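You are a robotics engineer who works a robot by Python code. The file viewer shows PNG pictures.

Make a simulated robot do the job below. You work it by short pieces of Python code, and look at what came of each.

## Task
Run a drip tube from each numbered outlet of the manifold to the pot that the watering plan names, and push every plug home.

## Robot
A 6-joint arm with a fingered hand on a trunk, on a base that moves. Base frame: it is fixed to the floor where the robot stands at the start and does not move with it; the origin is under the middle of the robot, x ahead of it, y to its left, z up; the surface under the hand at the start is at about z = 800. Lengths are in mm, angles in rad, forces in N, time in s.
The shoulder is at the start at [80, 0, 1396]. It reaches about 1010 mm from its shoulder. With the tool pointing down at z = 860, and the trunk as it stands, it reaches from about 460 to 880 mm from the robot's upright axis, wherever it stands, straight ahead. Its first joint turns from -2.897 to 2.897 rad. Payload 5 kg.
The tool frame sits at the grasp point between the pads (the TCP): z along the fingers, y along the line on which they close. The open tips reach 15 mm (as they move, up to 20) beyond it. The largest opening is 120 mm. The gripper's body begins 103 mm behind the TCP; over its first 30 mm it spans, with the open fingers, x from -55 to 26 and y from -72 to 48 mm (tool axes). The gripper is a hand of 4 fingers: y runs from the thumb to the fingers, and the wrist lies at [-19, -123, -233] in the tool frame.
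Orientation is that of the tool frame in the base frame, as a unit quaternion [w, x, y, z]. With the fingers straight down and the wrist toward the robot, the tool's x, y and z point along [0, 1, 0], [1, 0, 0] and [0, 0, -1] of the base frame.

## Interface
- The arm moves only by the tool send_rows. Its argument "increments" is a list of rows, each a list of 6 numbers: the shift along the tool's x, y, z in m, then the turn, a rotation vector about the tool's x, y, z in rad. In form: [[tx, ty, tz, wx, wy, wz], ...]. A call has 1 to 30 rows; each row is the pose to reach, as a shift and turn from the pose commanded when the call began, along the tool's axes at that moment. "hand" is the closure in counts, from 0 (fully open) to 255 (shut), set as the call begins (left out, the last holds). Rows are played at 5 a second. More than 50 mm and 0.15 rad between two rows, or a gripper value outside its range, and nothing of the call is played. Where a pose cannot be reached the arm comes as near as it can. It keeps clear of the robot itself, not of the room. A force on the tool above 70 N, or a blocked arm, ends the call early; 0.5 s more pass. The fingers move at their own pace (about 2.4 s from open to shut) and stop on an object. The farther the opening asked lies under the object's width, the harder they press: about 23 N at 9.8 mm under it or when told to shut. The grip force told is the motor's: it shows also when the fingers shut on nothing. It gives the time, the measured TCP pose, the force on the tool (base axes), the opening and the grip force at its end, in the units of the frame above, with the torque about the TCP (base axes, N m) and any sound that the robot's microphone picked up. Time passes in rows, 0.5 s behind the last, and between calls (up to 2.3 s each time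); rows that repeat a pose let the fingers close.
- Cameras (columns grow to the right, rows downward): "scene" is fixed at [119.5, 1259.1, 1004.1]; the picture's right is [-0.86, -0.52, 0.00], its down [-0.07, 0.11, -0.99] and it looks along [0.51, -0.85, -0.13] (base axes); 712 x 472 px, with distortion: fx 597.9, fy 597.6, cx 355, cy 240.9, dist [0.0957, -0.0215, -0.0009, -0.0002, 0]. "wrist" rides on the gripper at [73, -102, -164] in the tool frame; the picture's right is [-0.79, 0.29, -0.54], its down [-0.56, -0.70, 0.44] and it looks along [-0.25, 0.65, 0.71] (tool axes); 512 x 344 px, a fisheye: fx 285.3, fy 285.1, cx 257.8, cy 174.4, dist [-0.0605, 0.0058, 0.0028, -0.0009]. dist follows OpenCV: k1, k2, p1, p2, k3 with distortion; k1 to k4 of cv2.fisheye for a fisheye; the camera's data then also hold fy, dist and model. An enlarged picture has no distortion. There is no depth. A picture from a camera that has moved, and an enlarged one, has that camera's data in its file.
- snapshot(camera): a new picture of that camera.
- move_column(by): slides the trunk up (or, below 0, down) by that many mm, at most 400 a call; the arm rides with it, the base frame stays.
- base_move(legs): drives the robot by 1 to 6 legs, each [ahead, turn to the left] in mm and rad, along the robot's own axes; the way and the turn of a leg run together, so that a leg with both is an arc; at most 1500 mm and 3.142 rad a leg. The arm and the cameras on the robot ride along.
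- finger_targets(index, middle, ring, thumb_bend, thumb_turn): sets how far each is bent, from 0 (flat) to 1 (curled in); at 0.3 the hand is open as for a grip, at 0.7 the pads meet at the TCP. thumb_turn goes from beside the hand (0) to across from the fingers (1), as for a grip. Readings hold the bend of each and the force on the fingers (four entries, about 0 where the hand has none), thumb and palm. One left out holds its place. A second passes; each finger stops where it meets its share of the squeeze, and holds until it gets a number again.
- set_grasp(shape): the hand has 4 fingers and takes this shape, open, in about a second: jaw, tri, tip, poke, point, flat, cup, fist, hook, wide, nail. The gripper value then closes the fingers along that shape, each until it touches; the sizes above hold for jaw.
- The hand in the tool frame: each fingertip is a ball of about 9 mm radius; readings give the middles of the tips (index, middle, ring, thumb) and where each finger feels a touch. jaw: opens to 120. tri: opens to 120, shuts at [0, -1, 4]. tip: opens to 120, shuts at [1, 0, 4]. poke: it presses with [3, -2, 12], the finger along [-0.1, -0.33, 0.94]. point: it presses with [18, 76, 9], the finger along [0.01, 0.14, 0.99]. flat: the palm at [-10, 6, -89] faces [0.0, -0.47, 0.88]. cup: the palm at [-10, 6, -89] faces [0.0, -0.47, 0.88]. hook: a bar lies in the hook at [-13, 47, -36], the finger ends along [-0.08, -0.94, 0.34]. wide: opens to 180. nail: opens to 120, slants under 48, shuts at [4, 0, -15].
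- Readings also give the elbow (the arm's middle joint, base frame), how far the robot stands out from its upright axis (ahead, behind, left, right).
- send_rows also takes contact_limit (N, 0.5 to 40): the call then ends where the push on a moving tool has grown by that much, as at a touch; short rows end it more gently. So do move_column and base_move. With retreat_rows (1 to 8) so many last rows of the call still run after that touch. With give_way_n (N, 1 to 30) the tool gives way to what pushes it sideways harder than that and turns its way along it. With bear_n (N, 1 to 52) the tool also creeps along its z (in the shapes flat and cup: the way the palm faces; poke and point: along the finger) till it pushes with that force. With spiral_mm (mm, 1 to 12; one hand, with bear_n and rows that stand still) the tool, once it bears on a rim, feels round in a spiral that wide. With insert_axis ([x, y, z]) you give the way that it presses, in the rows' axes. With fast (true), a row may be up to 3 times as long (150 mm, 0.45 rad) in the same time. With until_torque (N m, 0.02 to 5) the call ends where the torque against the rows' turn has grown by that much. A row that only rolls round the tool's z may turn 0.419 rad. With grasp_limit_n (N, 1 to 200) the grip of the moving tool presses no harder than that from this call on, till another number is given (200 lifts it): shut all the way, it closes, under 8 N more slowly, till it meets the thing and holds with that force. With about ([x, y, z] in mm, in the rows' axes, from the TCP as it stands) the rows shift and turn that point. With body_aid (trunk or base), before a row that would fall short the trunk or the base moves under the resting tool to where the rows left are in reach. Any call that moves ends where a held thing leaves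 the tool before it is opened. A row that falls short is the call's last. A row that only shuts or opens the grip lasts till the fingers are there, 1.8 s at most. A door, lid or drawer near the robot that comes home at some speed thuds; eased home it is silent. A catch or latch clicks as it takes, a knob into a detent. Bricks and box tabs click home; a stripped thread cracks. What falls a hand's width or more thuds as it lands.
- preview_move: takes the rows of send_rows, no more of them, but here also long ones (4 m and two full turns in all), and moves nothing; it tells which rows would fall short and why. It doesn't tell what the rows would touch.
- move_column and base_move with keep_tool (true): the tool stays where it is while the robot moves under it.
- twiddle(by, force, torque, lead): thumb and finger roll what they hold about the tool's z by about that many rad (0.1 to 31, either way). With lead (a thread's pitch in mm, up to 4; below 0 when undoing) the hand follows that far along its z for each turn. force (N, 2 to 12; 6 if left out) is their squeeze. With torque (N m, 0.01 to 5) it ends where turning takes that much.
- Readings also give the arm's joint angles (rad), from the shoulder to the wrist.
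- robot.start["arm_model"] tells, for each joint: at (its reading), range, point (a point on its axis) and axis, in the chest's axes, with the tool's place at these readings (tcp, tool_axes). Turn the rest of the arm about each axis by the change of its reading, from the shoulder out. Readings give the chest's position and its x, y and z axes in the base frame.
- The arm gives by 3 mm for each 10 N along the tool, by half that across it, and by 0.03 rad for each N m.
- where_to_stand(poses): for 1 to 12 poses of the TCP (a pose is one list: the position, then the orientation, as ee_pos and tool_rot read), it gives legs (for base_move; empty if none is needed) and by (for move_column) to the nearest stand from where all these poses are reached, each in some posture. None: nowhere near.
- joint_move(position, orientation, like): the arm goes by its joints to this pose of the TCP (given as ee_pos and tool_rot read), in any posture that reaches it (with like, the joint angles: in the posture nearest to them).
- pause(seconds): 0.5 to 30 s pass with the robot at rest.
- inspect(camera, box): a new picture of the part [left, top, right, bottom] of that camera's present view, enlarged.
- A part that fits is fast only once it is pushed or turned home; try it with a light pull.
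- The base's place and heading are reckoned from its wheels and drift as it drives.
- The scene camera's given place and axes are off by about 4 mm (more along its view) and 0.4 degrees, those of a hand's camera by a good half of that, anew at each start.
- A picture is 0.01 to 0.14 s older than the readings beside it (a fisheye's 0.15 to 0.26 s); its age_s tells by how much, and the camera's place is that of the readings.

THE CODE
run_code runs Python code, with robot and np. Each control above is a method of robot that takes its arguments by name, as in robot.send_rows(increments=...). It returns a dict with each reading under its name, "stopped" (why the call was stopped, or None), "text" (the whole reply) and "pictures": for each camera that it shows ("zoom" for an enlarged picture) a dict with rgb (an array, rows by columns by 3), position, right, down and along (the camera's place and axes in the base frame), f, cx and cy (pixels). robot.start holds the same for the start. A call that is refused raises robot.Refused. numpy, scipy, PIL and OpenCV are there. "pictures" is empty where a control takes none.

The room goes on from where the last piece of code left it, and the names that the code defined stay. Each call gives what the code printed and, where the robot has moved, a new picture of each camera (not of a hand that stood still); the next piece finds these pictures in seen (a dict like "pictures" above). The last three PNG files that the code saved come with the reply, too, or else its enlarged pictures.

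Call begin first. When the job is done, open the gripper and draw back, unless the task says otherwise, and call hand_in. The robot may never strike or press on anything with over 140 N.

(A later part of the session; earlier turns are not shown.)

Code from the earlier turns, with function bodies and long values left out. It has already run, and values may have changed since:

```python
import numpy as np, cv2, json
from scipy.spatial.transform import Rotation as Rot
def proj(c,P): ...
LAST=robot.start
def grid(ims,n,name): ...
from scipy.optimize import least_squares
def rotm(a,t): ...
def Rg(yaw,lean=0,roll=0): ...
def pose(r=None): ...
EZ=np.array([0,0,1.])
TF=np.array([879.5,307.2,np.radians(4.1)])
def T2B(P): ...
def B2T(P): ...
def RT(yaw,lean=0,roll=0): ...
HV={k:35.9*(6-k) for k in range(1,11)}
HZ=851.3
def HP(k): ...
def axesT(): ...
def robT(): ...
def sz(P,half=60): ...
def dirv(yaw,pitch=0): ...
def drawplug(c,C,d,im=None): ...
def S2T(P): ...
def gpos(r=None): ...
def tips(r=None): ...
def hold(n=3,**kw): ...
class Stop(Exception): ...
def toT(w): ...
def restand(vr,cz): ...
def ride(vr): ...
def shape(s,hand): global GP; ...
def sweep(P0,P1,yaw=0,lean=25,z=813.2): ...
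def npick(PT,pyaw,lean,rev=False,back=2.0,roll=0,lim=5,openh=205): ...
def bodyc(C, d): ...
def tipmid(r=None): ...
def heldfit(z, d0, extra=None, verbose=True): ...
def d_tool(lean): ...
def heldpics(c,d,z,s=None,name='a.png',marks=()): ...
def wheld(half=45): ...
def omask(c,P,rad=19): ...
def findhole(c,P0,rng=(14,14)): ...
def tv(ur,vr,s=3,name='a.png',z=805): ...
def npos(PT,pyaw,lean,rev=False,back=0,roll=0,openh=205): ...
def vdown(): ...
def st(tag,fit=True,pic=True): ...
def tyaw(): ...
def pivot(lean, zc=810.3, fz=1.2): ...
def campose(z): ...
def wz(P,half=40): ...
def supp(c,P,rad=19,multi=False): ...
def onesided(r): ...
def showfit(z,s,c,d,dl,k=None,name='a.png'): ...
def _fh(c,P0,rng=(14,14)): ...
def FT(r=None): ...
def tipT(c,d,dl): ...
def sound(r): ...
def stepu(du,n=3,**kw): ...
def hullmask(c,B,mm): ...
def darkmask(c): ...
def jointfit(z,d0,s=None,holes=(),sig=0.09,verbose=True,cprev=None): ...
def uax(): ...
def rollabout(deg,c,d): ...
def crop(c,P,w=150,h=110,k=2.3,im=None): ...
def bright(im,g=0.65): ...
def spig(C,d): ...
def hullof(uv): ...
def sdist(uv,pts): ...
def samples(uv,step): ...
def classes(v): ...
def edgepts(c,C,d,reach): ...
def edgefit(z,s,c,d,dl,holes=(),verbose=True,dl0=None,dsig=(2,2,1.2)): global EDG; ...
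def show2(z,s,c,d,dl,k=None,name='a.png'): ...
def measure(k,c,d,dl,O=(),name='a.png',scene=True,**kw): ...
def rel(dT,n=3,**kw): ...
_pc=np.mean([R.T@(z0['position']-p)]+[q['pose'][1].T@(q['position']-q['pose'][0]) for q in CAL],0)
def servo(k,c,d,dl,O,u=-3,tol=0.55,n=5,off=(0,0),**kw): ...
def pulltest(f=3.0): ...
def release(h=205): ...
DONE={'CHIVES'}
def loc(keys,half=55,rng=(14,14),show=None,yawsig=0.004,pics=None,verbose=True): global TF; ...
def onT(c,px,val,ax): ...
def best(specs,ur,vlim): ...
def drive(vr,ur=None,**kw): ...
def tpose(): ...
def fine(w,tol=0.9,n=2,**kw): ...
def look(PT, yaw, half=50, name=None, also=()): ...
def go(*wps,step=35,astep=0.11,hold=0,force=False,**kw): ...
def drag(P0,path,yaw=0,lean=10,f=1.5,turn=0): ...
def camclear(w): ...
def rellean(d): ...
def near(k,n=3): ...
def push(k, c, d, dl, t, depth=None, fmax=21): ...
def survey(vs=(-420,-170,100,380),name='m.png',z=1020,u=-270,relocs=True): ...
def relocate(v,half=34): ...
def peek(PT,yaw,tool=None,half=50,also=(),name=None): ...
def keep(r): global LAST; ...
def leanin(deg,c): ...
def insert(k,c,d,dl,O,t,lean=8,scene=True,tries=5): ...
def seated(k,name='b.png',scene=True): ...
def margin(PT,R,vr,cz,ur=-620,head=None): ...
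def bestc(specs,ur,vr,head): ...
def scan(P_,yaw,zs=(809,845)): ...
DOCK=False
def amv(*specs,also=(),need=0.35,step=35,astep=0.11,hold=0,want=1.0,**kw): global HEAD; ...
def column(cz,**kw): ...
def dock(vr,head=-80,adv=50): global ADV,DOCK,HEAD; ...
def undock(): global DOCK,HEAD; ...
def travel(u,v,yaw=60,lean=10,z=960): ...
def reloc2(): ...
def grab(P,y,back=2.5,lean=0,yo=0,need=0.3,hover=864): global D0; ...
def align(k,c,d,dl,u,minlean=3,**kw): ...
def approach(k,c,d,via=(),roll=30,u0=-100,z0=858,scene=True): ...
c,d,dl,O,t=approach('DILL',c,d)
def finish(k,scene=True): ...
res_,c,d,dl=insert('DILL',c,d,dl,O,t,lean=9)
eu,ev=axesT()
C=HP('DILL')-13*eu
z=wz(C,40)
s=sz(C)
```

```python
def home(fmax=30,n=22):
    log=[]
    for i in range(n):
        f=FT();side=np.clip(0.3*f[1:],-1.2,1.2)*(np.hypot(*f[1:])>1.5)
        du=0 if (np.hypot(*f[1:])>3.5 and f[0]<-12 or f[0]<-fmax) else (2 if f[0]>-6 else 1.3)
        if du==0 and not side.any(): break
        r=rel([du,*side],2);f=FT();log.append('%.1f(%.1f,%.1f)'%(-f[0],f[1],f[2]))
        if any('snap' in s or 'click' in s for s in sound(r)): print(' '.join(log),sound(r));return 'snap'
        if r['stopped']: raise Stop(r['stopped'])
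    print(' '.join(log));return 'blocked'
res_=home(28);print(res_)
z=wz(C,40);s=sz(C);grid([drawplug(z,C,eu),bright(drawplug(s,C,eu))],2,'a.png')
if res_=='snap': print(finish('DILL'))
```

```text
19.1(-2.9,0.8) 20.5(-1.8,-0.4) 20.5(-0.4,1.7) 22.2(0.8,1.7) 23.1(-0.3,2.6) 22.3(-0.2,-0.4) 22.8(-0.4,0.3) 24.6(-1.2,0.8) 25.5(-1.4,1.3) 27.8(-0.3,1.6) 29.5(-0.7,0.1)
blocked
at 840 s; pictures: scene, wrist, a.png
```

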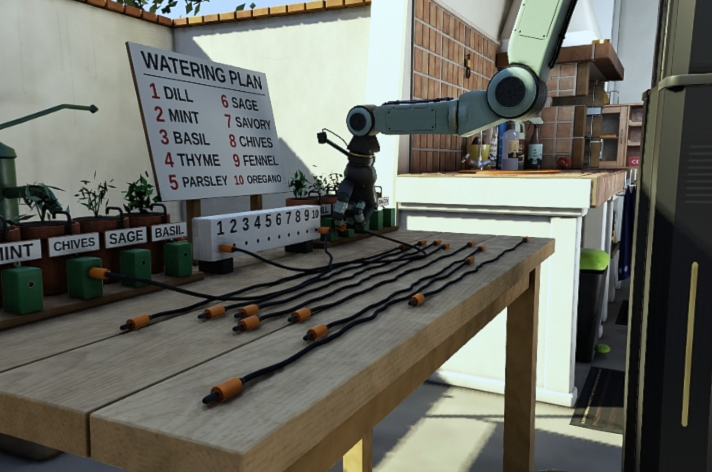

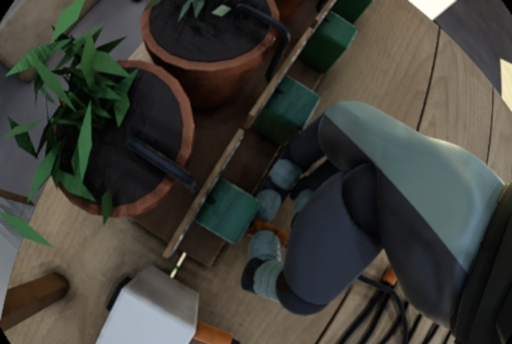

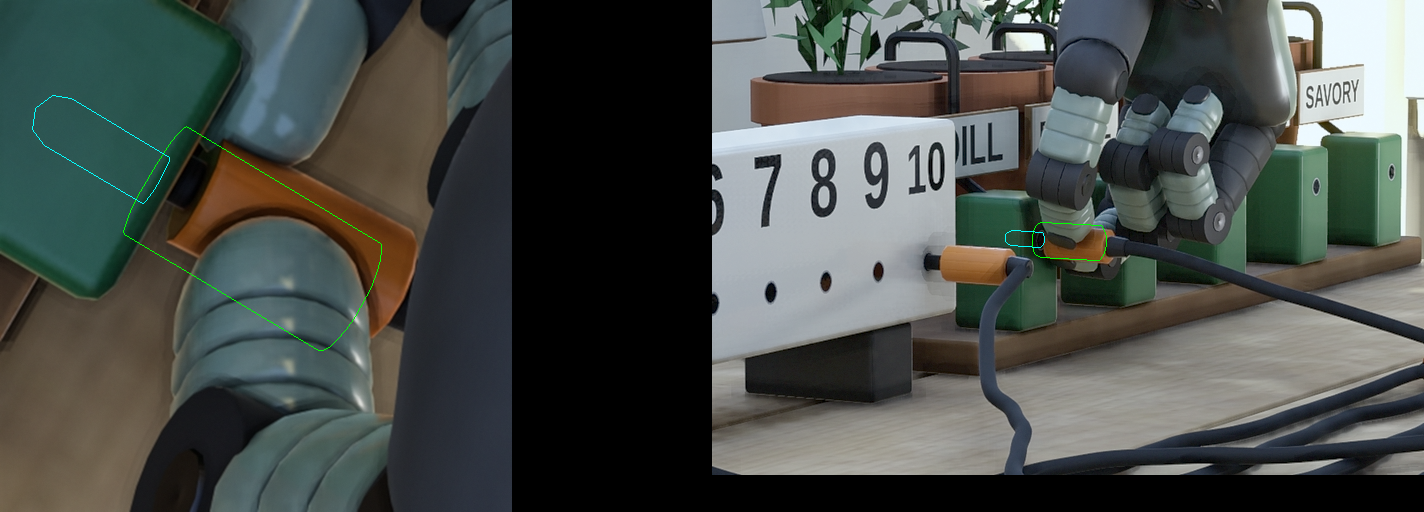

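```python
for i in range(10):
    r=rel([-2,0,0],1)
    if FT()[0]>-2.5: break
print(FT());hold(5,hand=205);rel([-9,0,0],2)
def sockfit(k,depth=11,name='a.png',scene=True):
    eu,ev=axesT();C=HP(k)+(depth-29)*eu;z=wz(C,42);s=sz(C) if scene else None;p,R=z['pose']
    x=np.array([depth,0,0,0,0,0.])
    for reach in (3,1.5,0.8):
        def un(x):
            d=dirv(TF[2]+x[1],x[2]);return HP(k)+d*(x[0]-29),d,x[3:]
        C,d,dl=un(x);E=[(z,0)+edgepts(z,C+dl,d,reach)]+([(s,1)+edgepts(s,C,d,reach)] if scene else [])
        def rs(x):
            C,d,dl=un(x);o=[dl/1.0,x[1:3]/0.15]
            for cam,j,(pb,ps),sc in E:
                if len(pb): r=sdist(proj(cam,bodyc(C+(1-j)*dl,d)),pb)/sc/(0.15+0.12*reach);o.append(0.5*np.sign(r)*np.sqrt(np.log1p(r*r)))
            return np.concatenate(o)
        x=least_squares(rs,x,x_scale=[1,.05,.05,1,1,1],max_nfev=25).x
    C,d,dl=un(x);print(k,'depth %.1f yaw %.1f pitch %.1f'%(x[0],*np.degrees(x[1:3])),'dl',dl,[len(e[2][0]) for e in E])
    if name: grid([drawplug(z,C+dl,d)]+([bright(drawplug(s,C,d))] if scene else []),2,name)
    return x[0],C+dl,d
dep,Cp,dp=sockfit('DILL');print(gpos(),B2T(Cp))
```

```text
[-1.51 -1.06 -4.4 ]
DILL depth 12.1 yaw 1.0 pitch 2.2 dl [ 0.71  0.33 -0.31] [81, 56]
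[ -19.84 -236.07  855.61] [ -16.16 -231.05  850.35]
at 848 s; pictures: scene, wrist, a.png
```

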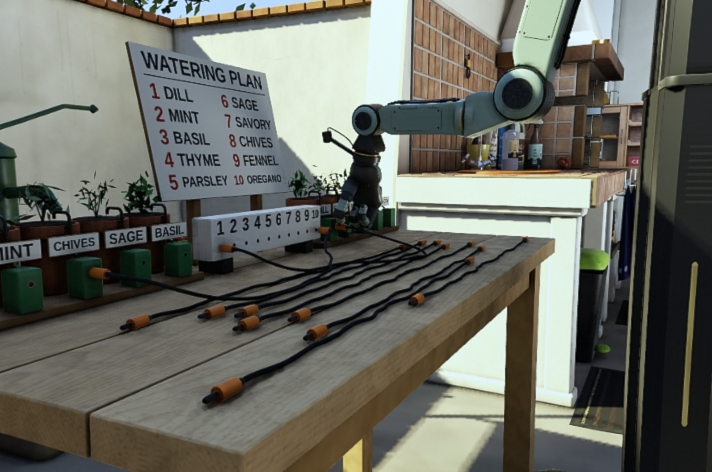

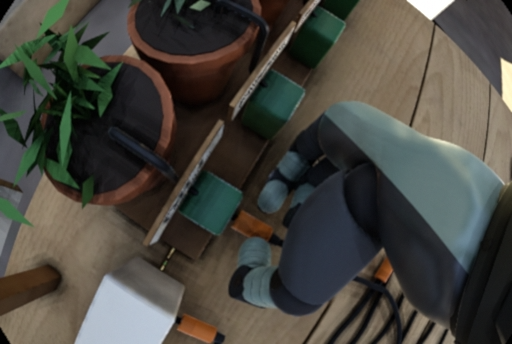

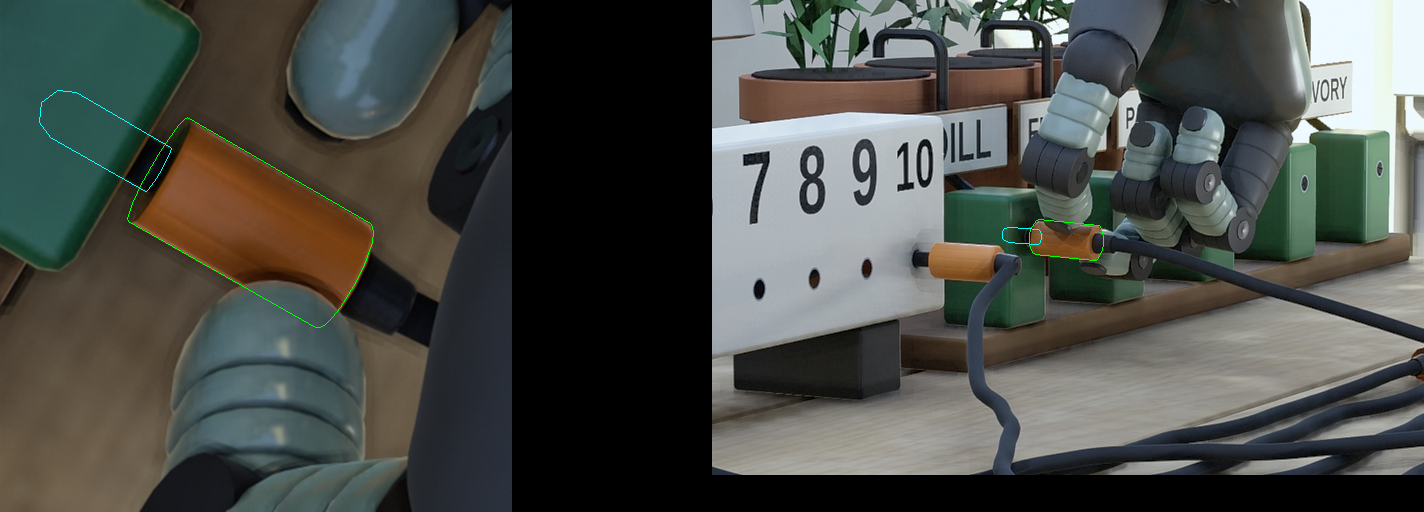

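```python
def regrip(Cp,dp,back=4.5,lean=12,roll=30,h=1.0):
    R=RT(0,lean,roll);g=Cp-back*dp-h*R[:,2];w=(g-R@np.array([3.4,-1.0,-15.5]),R)
    r=go(w,step=4,astep=0.04,hold=2,contact_limit=4,force=True)
    if r['stopped']: raise Stop(r['stopped'])
    fine(w,0.8)
    hold(7,hand=255,grasp_limit_n=6);f=FT()
    if np.hypot(*f[1:])>1.2: rel([0,*(0.4*f[1:])],1)
    hold(3,hand=255,grasp_limit_n=12);r=hold(4,hand=255,grasp_limit_n=200);print('regrip',r['opening'],r['grip_force'],FT())
regrip(Cp,dp)
res_=home(22,14);print(res_)
z=wz(C,40);s=sz(C);grid([drawplug(z,C,eu),bright(drawplug(s,C,eu))],2,'a.png')
if res_=='snap': print(finish('DILL'))
```

```text
regrip 6.2 23.0 [-1.05 -1.64 -0.09]
4.3(-1.3,0.1) 6.9(-1.8,0.4) 9.1(-1.0,-0.1) 10.9(-0.3,0.4) 10.0(-0.4,0.1) 9.4(-1.6,-0.1) ['heard: snap']
snap
pull [4.53 0.08 0.04] []
loc [8, 9, 'FENNEL'] shift [-0.05 -0.25] yaw 5.58 maxres 1.3
True
at 872 s; pictures: scene, wrist, a.png, b.png
```

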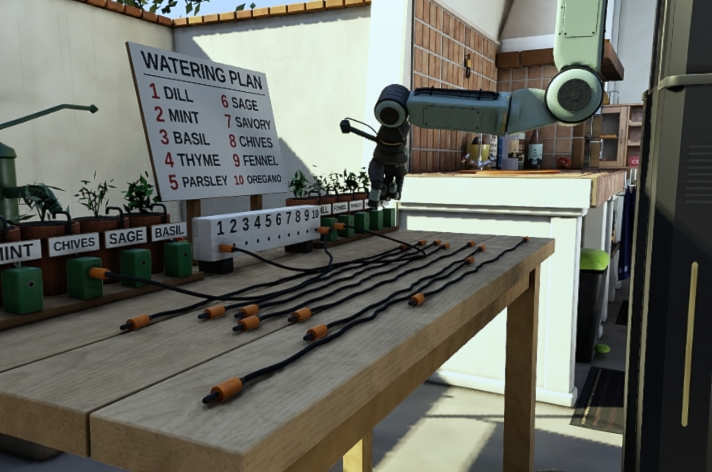

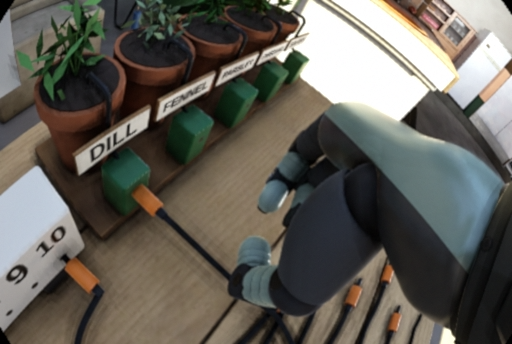

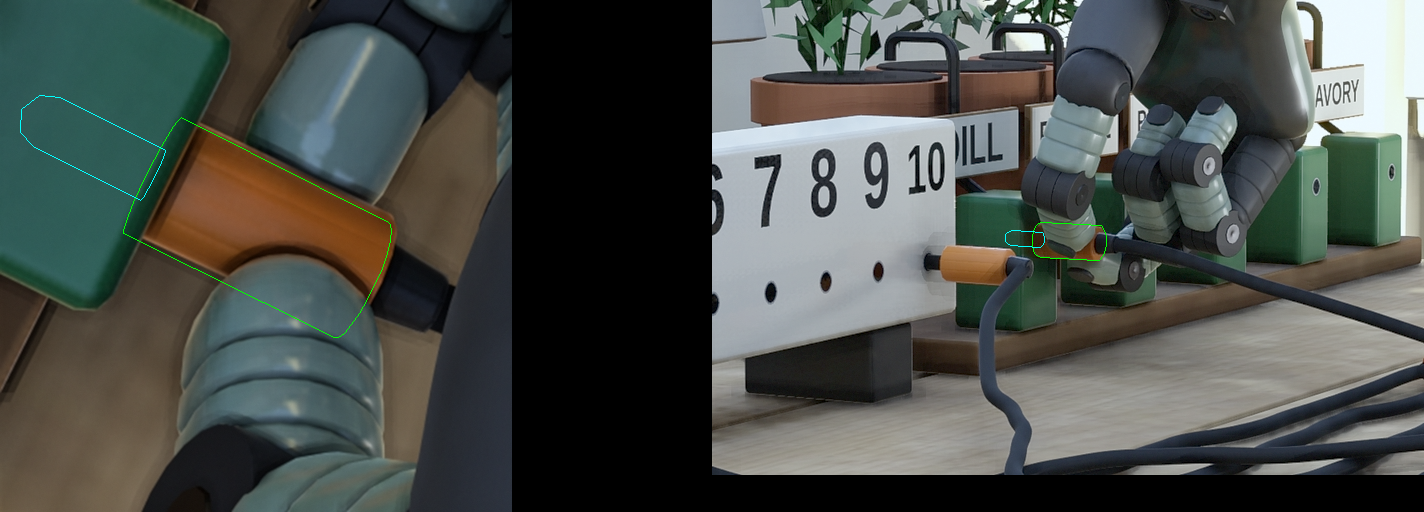

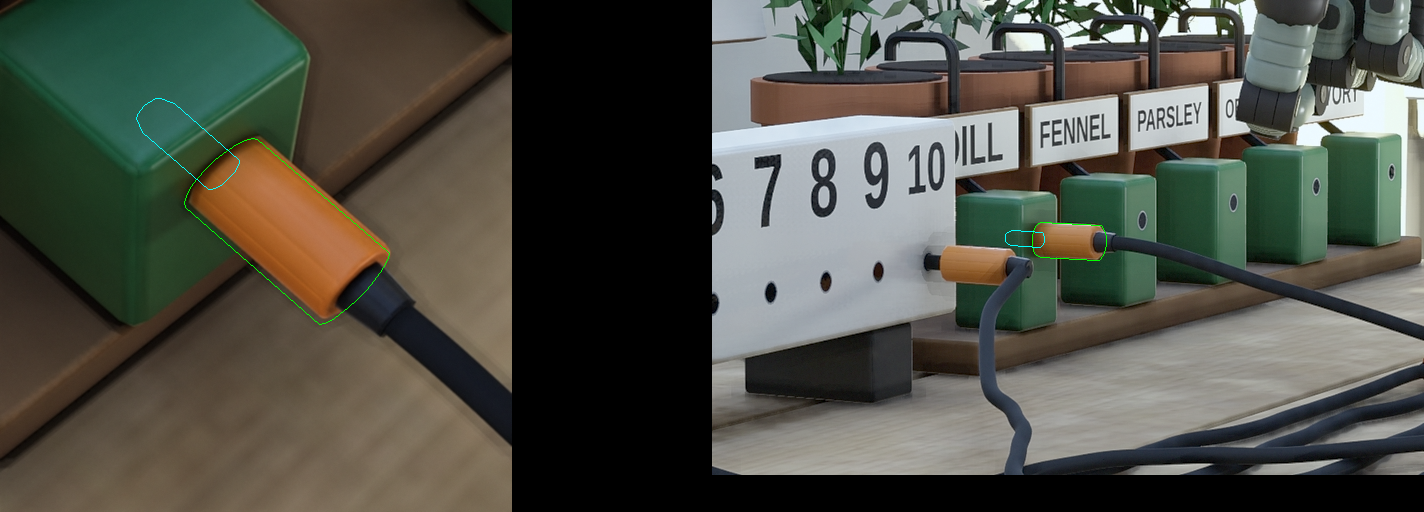

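```python
def insert(k,c,d,dl,O,t,scene=True,tries=5,lean=12,roll=30):
    offs=[(0,0),(0,0),(0,1.3),(0,-1.3),(1.3,0),(-1.3,0),(0,0)]
    for i in range(tries):
        if np.hypot(t[1]-HV[k]-offs[i][0],t[2]-HZ-offs[i][1])>1.1 or i:
            c,d,dl,t=servo(k,c,d,dl,O,tol=0.9,n=4,off=offs[i],scene=scene,verbose=False)
        print('try',i,'err',t-[0,HV[k],HZ])
        res=push(k,c,d,dl,t,depth=8.3,fmax=8)
        if res!='blocked' or PU>6.5: break
        rel([-6,0,0],2)
    if res=='snap': return res
    if res=='blocked' and PU<=6.5: return res
    if FT()[0]<-4: rel([-1.5,0,0],1)
    hold(5,hand=205);rel([-2,0,0],2)
    dep,Cp,dp=sockfit(k,min(PU,11),scene=scene)
    if dep<5: raise Stop('not deep enough')
    regrip(Cp,dp,lean=lean,roll=roll)
    return home(20,18)
def push(k,c,d,dl,t,depth=None,fmax=21):
    global PU
    log=[];p0=tpose()[0]
    for i in range(26):
        r=rel([1.8,0,0],2);f=FT();u=PU=t[0]+(tpose()[0]-p0)@axesT()[0];log.append('%.1f:%.1f'%(u,-f[0]))
        if any('snap' in s or 'click' in s for s in sound(r)): print(' '.join(log),f,sound(r));return 'snap'
        if r['stopped']: raise Stop(r['stopped'])
        if u<4.5 and f[0]<-3.8 or f[0]<-fmax or np.hypot(f[1],f[2])>9: print(' '.join(log),f);return 'blocked'
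        if depth and u>depth: print(' '.join(log),f);return 'parked'
    print(' '.join(log));return 'long'
undock()
amv(([-230,-330,1000],60,5),hold=2);reloc2()
cs=survey((-330,-130,120,380));print(robT(),LAST['chest position'])
```

```text
stand [-592.16 -227.2   -79.54] 1386.6
undock None [-617.84 -238.06    0.04] [-171.51 -249.56  951.05]
stand [-623.01 -264.18    0.73] 1481.3
loc ['PARSLEY', 'FENNEL'] shift [-2.42 -6.92] yaw 5.22 maxres 0.0
loc ['FENNEL', 9] shift [ 4.   -0.27] yaw 5.08 maxres 0.8
loc [7, 8, 9, 6, 7, 8] shift [-1.24  4.4 ] yaw 5.02 maxres 0.2
loc ['BASIL', 2, 3] shift [-3.81  3.81] yaw 5.13 maxres 0.3
loc ['SAGE', 'MINT'] shift [0.76 2.09] yaw 5.15 maxres 0.1
[-621.39  282.8    -1.24] [230.2, 554.2, 1481.6]
at 905 s; pictures: scene, wrist, m.png
```

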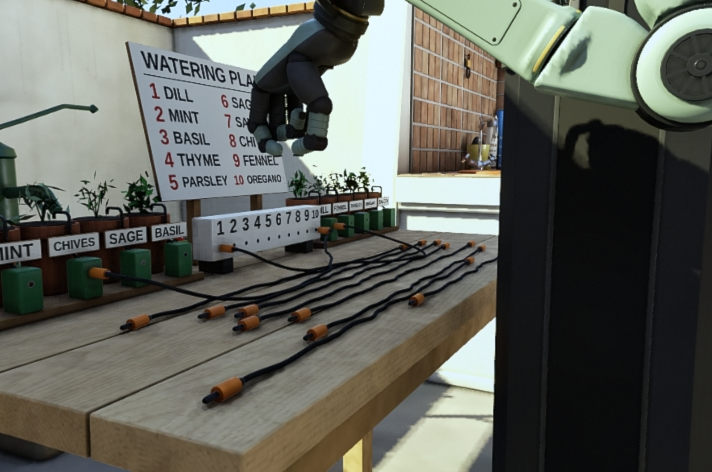

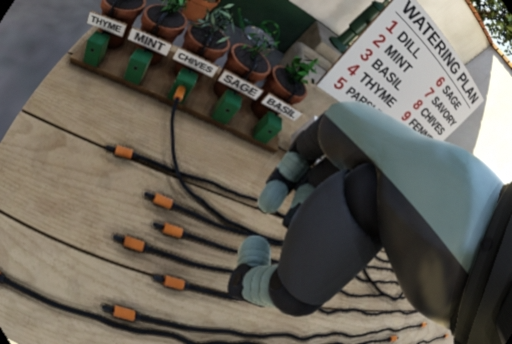

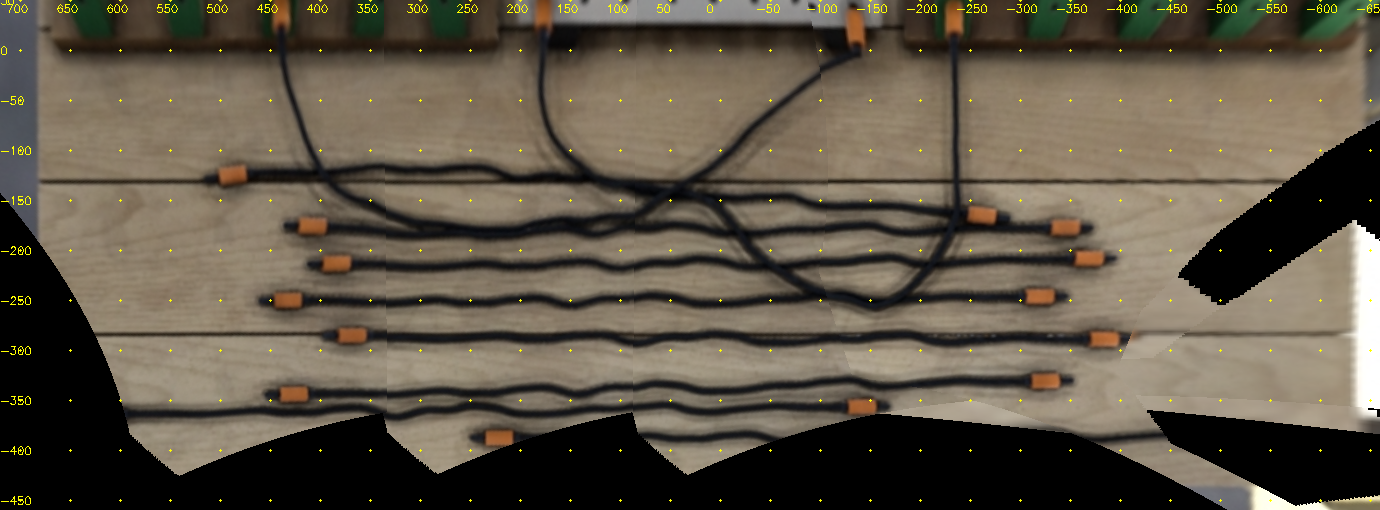

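```python
import inspect as _i
print(robT(),gpos(),tyaw(),DONE,DOCK)
```

```text
[-621.39  282.8    -1.24] [-271.73  375.48 1017.79] 74.87253118320176 {1, 10, 'DILL', 'CHIVES'} False
at 905 s; pictures: none, as the robot has not moved
```

View m.png

```text
The path m.png is not an absolute path, it should start with `/`. Maybe you meant /m.png?
```

```python
from PIL import Image
Image.open('m.png').save('m2.png')
```

```text
at 905 s; pictures: m2.png
```

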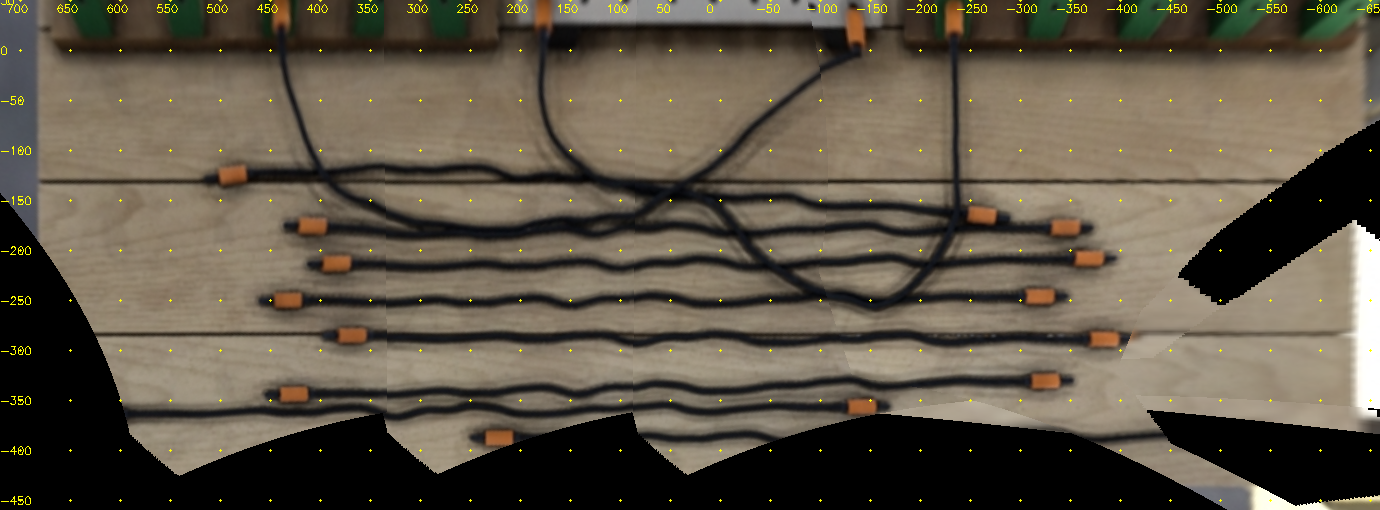

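```python
P,y=peek([-124,488],90,name='a.png');print(P,y)
c,d,y=grab(P,y)
print(c,d,gpos())
```

```text
loc ['MINT', 'THYME'] shift [-0.09 -0.15] yaw 5.18 maxres 0.1
plug [-126.76  486.39  807.  ] yaw 97.1 rms 0.19
[-126.76  486.39  807.  ] 97.06517120316668
plug [-126.45  485.76  807.  ] yaw 97.2 rms 0.11
bear [809.23 810.9 ] [0.06, -0.28, 1.7] [4.7, 0.0, 0.0, 0.0, 0.0, 0.0]
shut 8.8 5.3 [807.31 810.83] [0.38, -0.05, 3.1]
edge: plug-tips [ 2.65 -0.36  3.21] ahead 2.5 rel -2.2/-4.2 | yaw 101.6 pitch 2.4 tipT [-135.53  514.54  833.49] dl [0. 0. 0.] n [(67, 45)] cost 9.4
held 5.3 22.9
[  6.8   -2.11 -11.99] [ 1.   -0.07 -0.04] [-125.89  484.84  835.71]
at 920 s; pictures: scene, wrist, a.png, g.png
```

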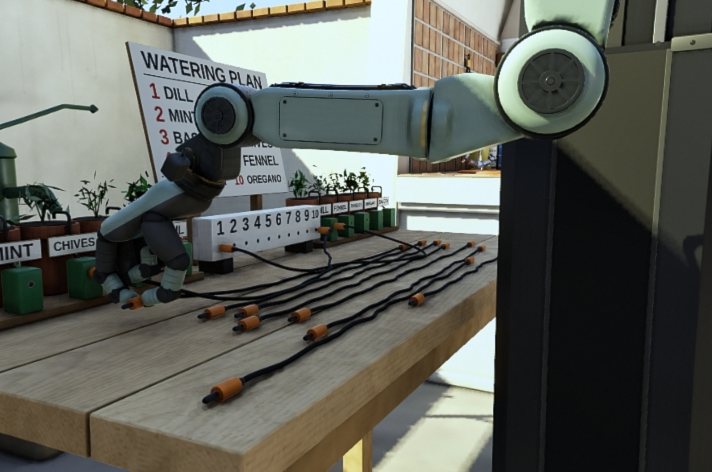

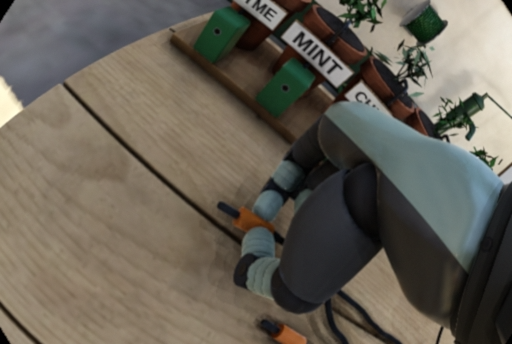

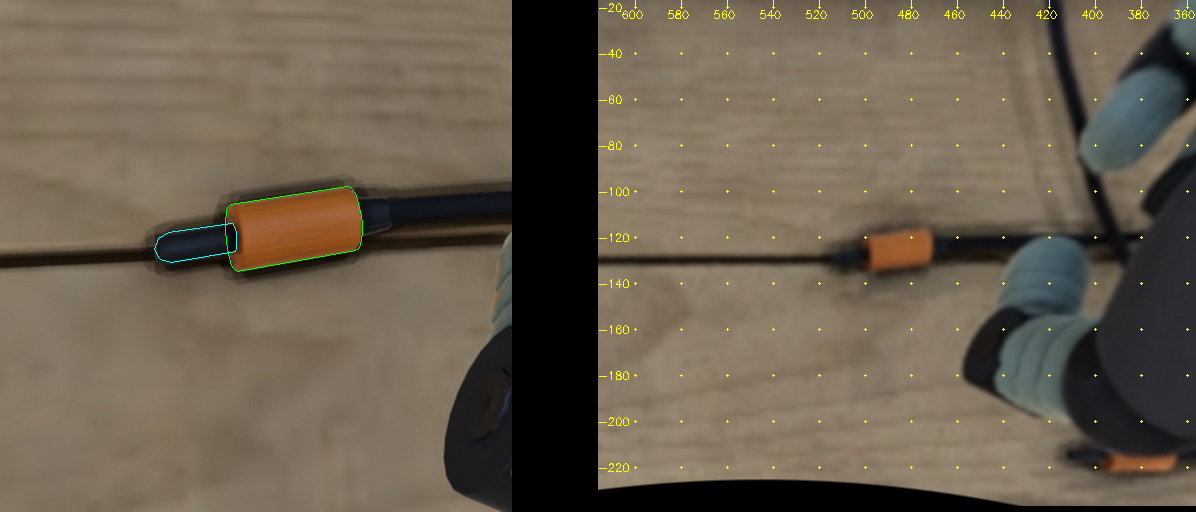

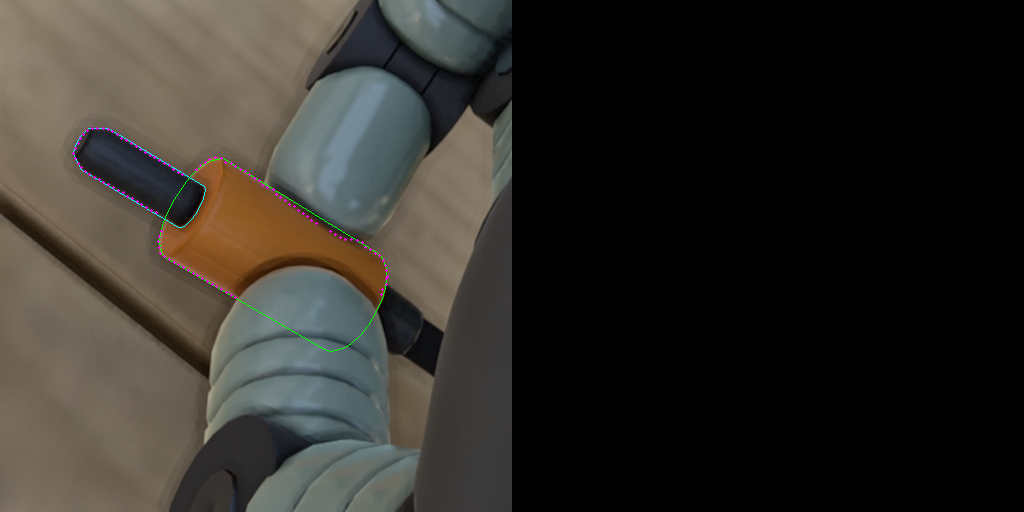

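```python
k='MINT'
c,d,dl,O,t=approach(k,c,d,via=[([-135,520,862],70,4,5),([-140,540,868],30,6,20),([-130,535,865],0,8,30)])
```

```text
loc ['MINT'] shift [2.29 0.22] yaw 5.18 maxres 0.0
edge: plug-tips [ 3.14 -1.37  3.23] ahead 3.4 rel 4.0/-2.6 | yaw 0.5 pitch 4.7 tipT [-69.24 530.07 857.75] dl [-0.51 -0.27  1.13] n [(69, 48), (57, 22)] cost 17.9
edge: plug-tips [ 2.6  -1.29  4.02] ahead 3.2 rel 8.1/-1.0 | yaw 0.5 pitch -4.1 tipT [-11.69 529.77 850.38] dl [-1.   -1.2   1.35] n [(62, 49), (57, 21)] cost 20.7
tip err [-3.14 -0.37 -0.43]
at 934 s; pictures: scene, wrist, b.png, a.png
```

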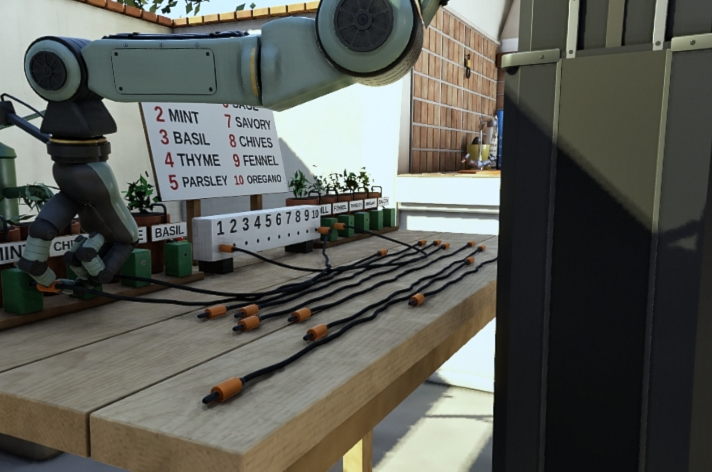

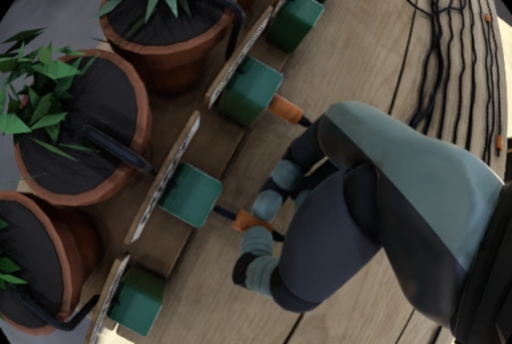

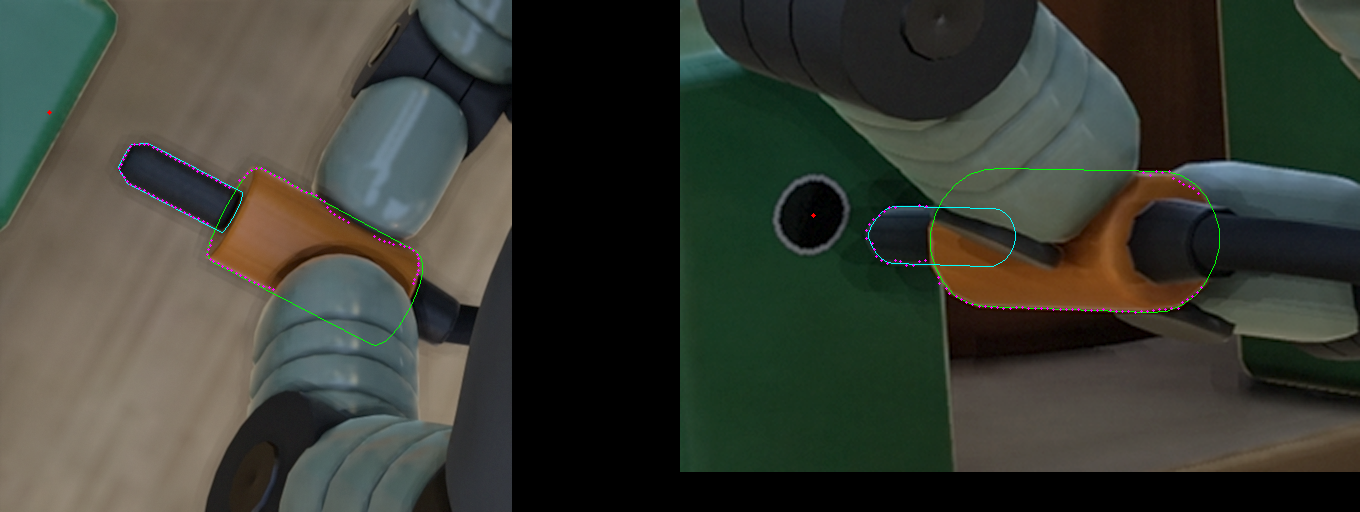

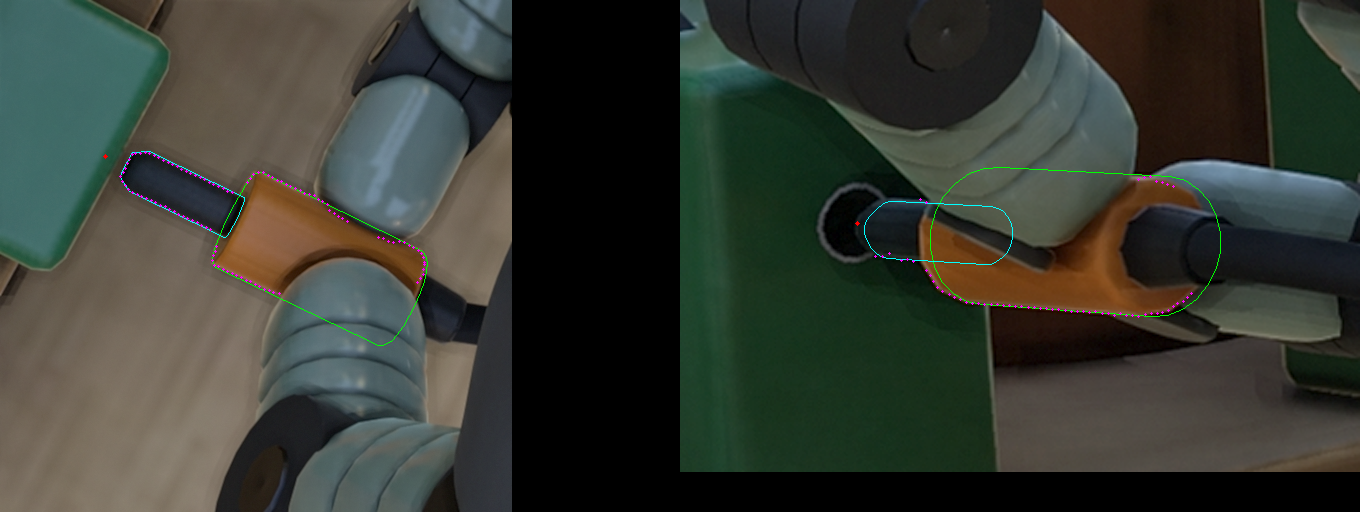

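```python
res=insert(k,c,d,dl,O,t);print(res)
if res=='snap': print(finish(k))
```

```text
try 0 err [-3.14 -0.37 -0.43]
-0.9:0.3 -0.3:0.0 2.5:0.2 3.1:0.6 5.5:2.4 6.0:2.9 7.2:3.9 9.5:5.6 [-5.6  -0.03  0.14]
MINT depth 9.3 yaw 1.8 pitch 0.5 dl [-0.41  0.52 -0.71] [84, 74]
regrip 7.2 22.7 [-0.41 -1.    0.06]
2.6(-0.8,0.1) 7.3(-1.3,-0.4) 9.6(-0.7,0.3) 12.7(-0.8,0.0) 14.5(-1.1,0.1) 16.8(-0.6,0.6) 18.4(0.5,1.3) 16.7(0.5,1.2) 19.0(0.8,1.8) 18.9(-0.5,0.3) 20.7(-0.4,0.8)
blocked
at 958 s; pictures: scene, wrist, a.png
```

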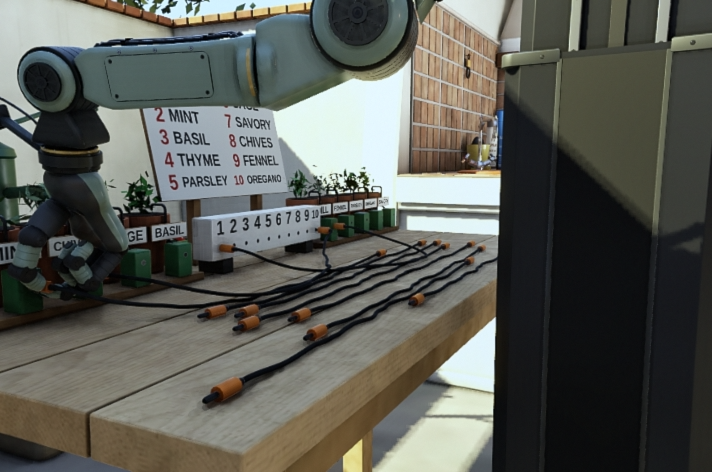

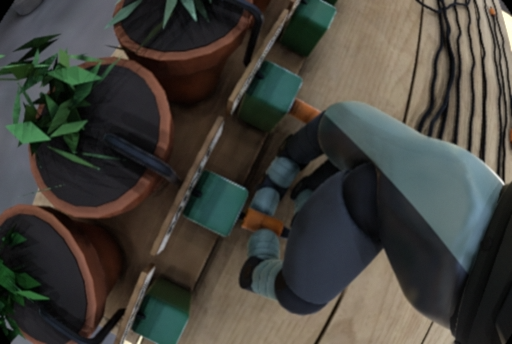

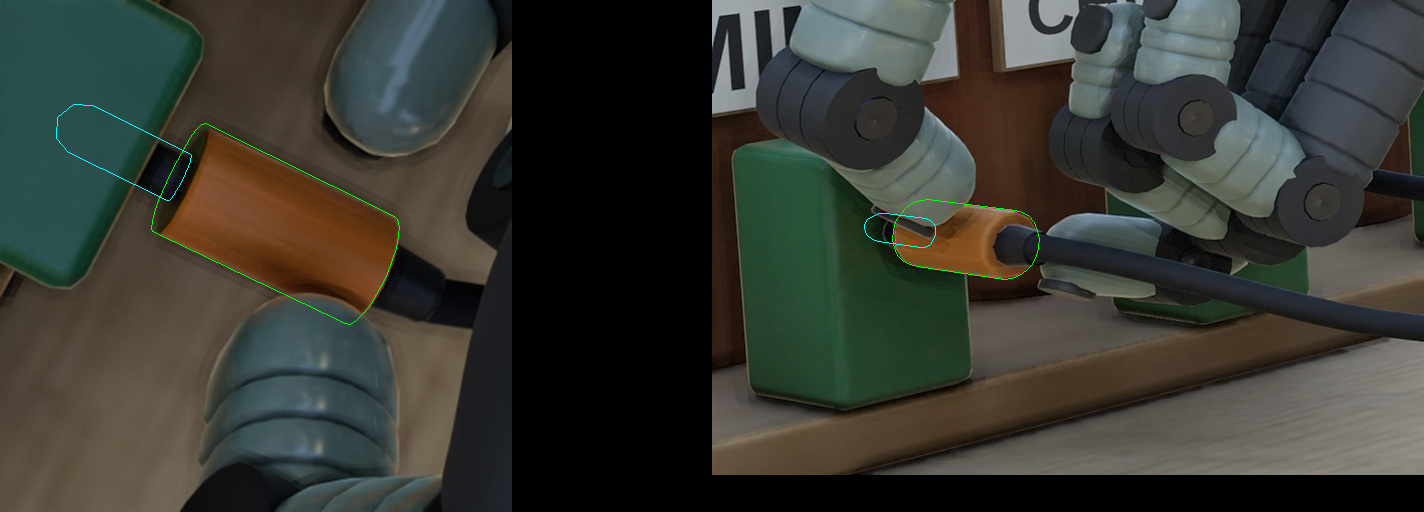

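```python
print(LAST['text'][-600:])
print(FT(),tips())
dep,Cp,dp=sockfit(k,14)
```

```text
[20.3, 0.0, 0.0, 0.1, 22.4, 0.0]
fingertips: [[6.7, 10.7, -14.8], [-11.6, -2.3, -69.6], [-34.3, -5.3, -77.8], [-1.2, -13.6, -17.9]]
touch: [[6.7, 6.3, -14.6], -, -, [-0.3, -6.9, -17.0]]
joint angles: [1.253, 0.487, 0.0, 1.045, -0.18, -1.421, 2.014]
elbow: [430.3, 717.7, 1138.1]
joints allow a turn about the tool's z of: [0.698, -1.396]
trunk travel left (down, up): [-761.0, 79.0]
robot x, y, heading: [229.0, 551.2, 1.639]
stands out: [311.0, 296.0, 338.0, 651.0]
chest position: [226.6, 553.8, 1481.2]
chest axes: [[-0.0722, 0.9974, 0.0001], [-0.9974, -0.0722, -0.0023], [-0.0023, -0.0002, 1.0]]
[-20.68  -0.36   0.8 ] [[-15.33 517.18 842.66]
 [-23.48 537.66 855.95]]
MINT depth 10.6 yaw 3.5 pitch 2.5 dl [-0.54  0.15 -0.3 ] [69, 42]
at 958 s; pictures: a.png
```

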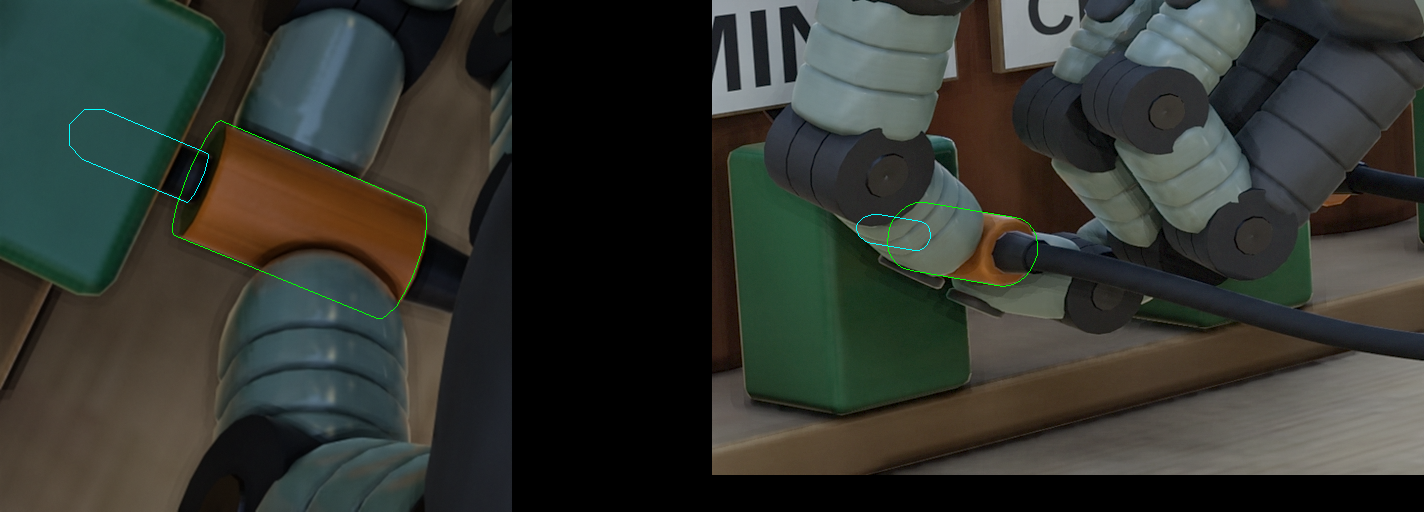

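```python
rel([-8,0,0],2);print(FT())
hold(5,hand=205);rel([-2,0,0],2)
dep,Cp,dp=sockfit(k,10.6)
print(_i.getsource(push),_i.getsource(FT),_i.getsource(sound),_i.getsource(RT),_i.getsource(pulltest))
```

```text
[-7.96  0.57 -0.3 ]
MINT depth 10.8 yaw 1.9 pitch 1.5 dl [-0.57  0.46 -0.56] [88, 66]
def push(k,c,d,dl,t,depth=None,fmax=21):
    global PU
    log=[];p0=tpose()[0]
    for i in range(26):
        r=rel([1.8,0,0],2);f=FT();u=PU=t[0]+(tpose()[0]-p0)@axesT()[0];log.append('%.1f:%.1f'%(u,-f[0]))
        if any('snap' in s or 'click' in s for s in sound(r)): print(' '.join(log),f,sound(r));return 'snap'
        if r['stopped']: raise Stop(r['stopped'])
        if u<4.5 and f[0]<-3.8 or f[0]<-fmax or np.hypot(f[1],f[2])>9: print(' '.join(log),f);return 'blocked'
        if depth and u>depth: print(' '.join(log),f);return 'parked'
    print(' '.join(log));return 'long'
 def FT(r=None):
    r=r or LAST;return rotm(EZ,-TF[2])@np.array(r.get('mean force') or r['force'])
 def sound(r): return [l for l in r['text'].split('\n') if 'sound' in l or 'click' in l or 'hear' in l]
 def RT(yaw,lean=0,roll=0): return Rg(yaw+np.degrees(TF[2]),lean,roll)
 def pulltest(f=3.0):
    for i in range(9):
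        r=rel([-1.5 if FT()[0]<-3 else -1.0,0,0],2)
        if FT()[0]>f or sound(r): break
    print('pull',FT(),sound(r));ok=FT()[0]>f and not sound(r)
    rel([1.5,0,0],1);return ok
at 963 s; pictures: scene, wrist, a.png
```

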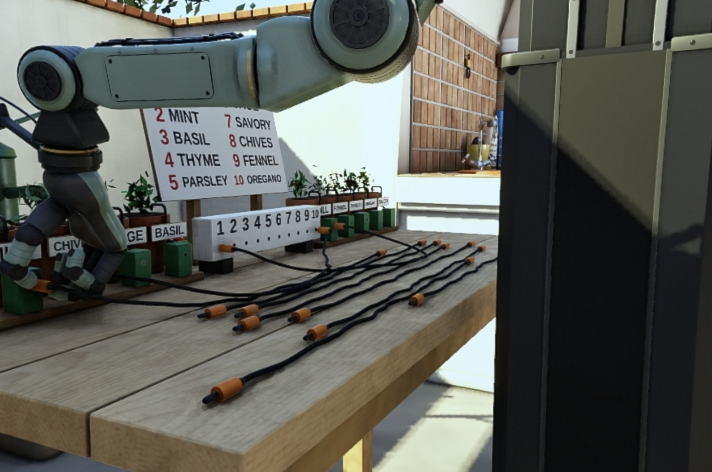

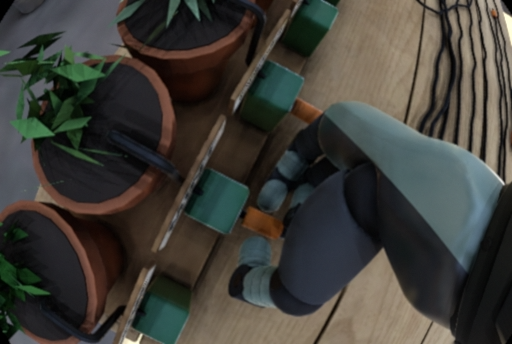

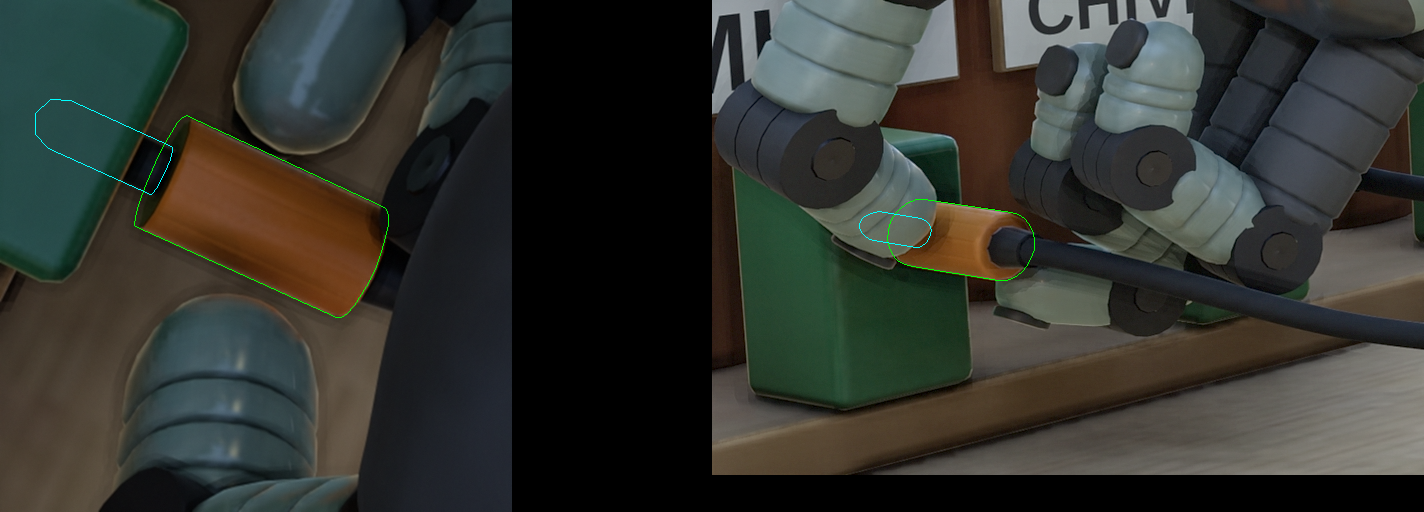

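```python
print([k_ for k_ in LAST.keys()])
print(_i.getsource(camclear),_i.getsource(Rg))
def TQ(k,r=None,dep=5):
    r=r or LAST;F=np.array(r.get('mean force') or r['force']);M=np.array(r.get('mean torque') or r['torque'])
    p=pose()[0];q=HP(k)+dep*axesT()[0]
    return rotm(EZ,-TF[2])@(M*1000+np.cross(p-q,F))
for i in range(3):
    hold(3);print(FT(),TQ(k),LAST['torque'])
```

```text
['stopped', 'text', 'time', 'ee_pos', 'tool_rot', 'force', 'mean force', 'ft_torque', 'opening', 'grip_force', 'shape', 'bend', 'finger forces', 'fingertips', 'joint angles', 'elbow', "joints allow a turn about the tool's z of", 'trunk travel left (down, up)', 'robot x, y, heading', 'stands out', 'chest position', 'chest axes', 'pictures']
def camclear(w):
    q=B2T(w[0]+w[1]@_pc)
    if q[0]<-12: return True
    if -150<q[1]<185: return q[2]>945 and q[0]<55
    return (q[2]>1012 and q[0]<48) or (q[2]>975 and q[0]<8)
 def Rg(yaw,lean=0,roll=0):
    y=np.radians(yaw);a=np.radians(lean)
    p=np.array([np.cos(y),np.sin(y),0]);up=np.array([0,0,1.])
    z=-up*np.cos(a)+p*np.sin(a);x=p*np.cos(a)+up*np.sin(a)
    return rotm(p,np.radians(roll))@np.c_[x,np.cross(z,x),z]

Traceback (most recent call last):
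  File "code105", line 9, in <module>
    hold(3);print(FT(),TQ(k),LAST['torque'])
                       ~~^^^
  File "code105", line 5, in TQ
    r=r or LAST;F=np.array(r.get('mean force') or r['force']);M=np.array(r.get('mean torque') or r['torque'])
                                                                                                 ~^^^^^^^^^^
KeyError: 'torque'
at 963 s; pictures: scene, wrist
```

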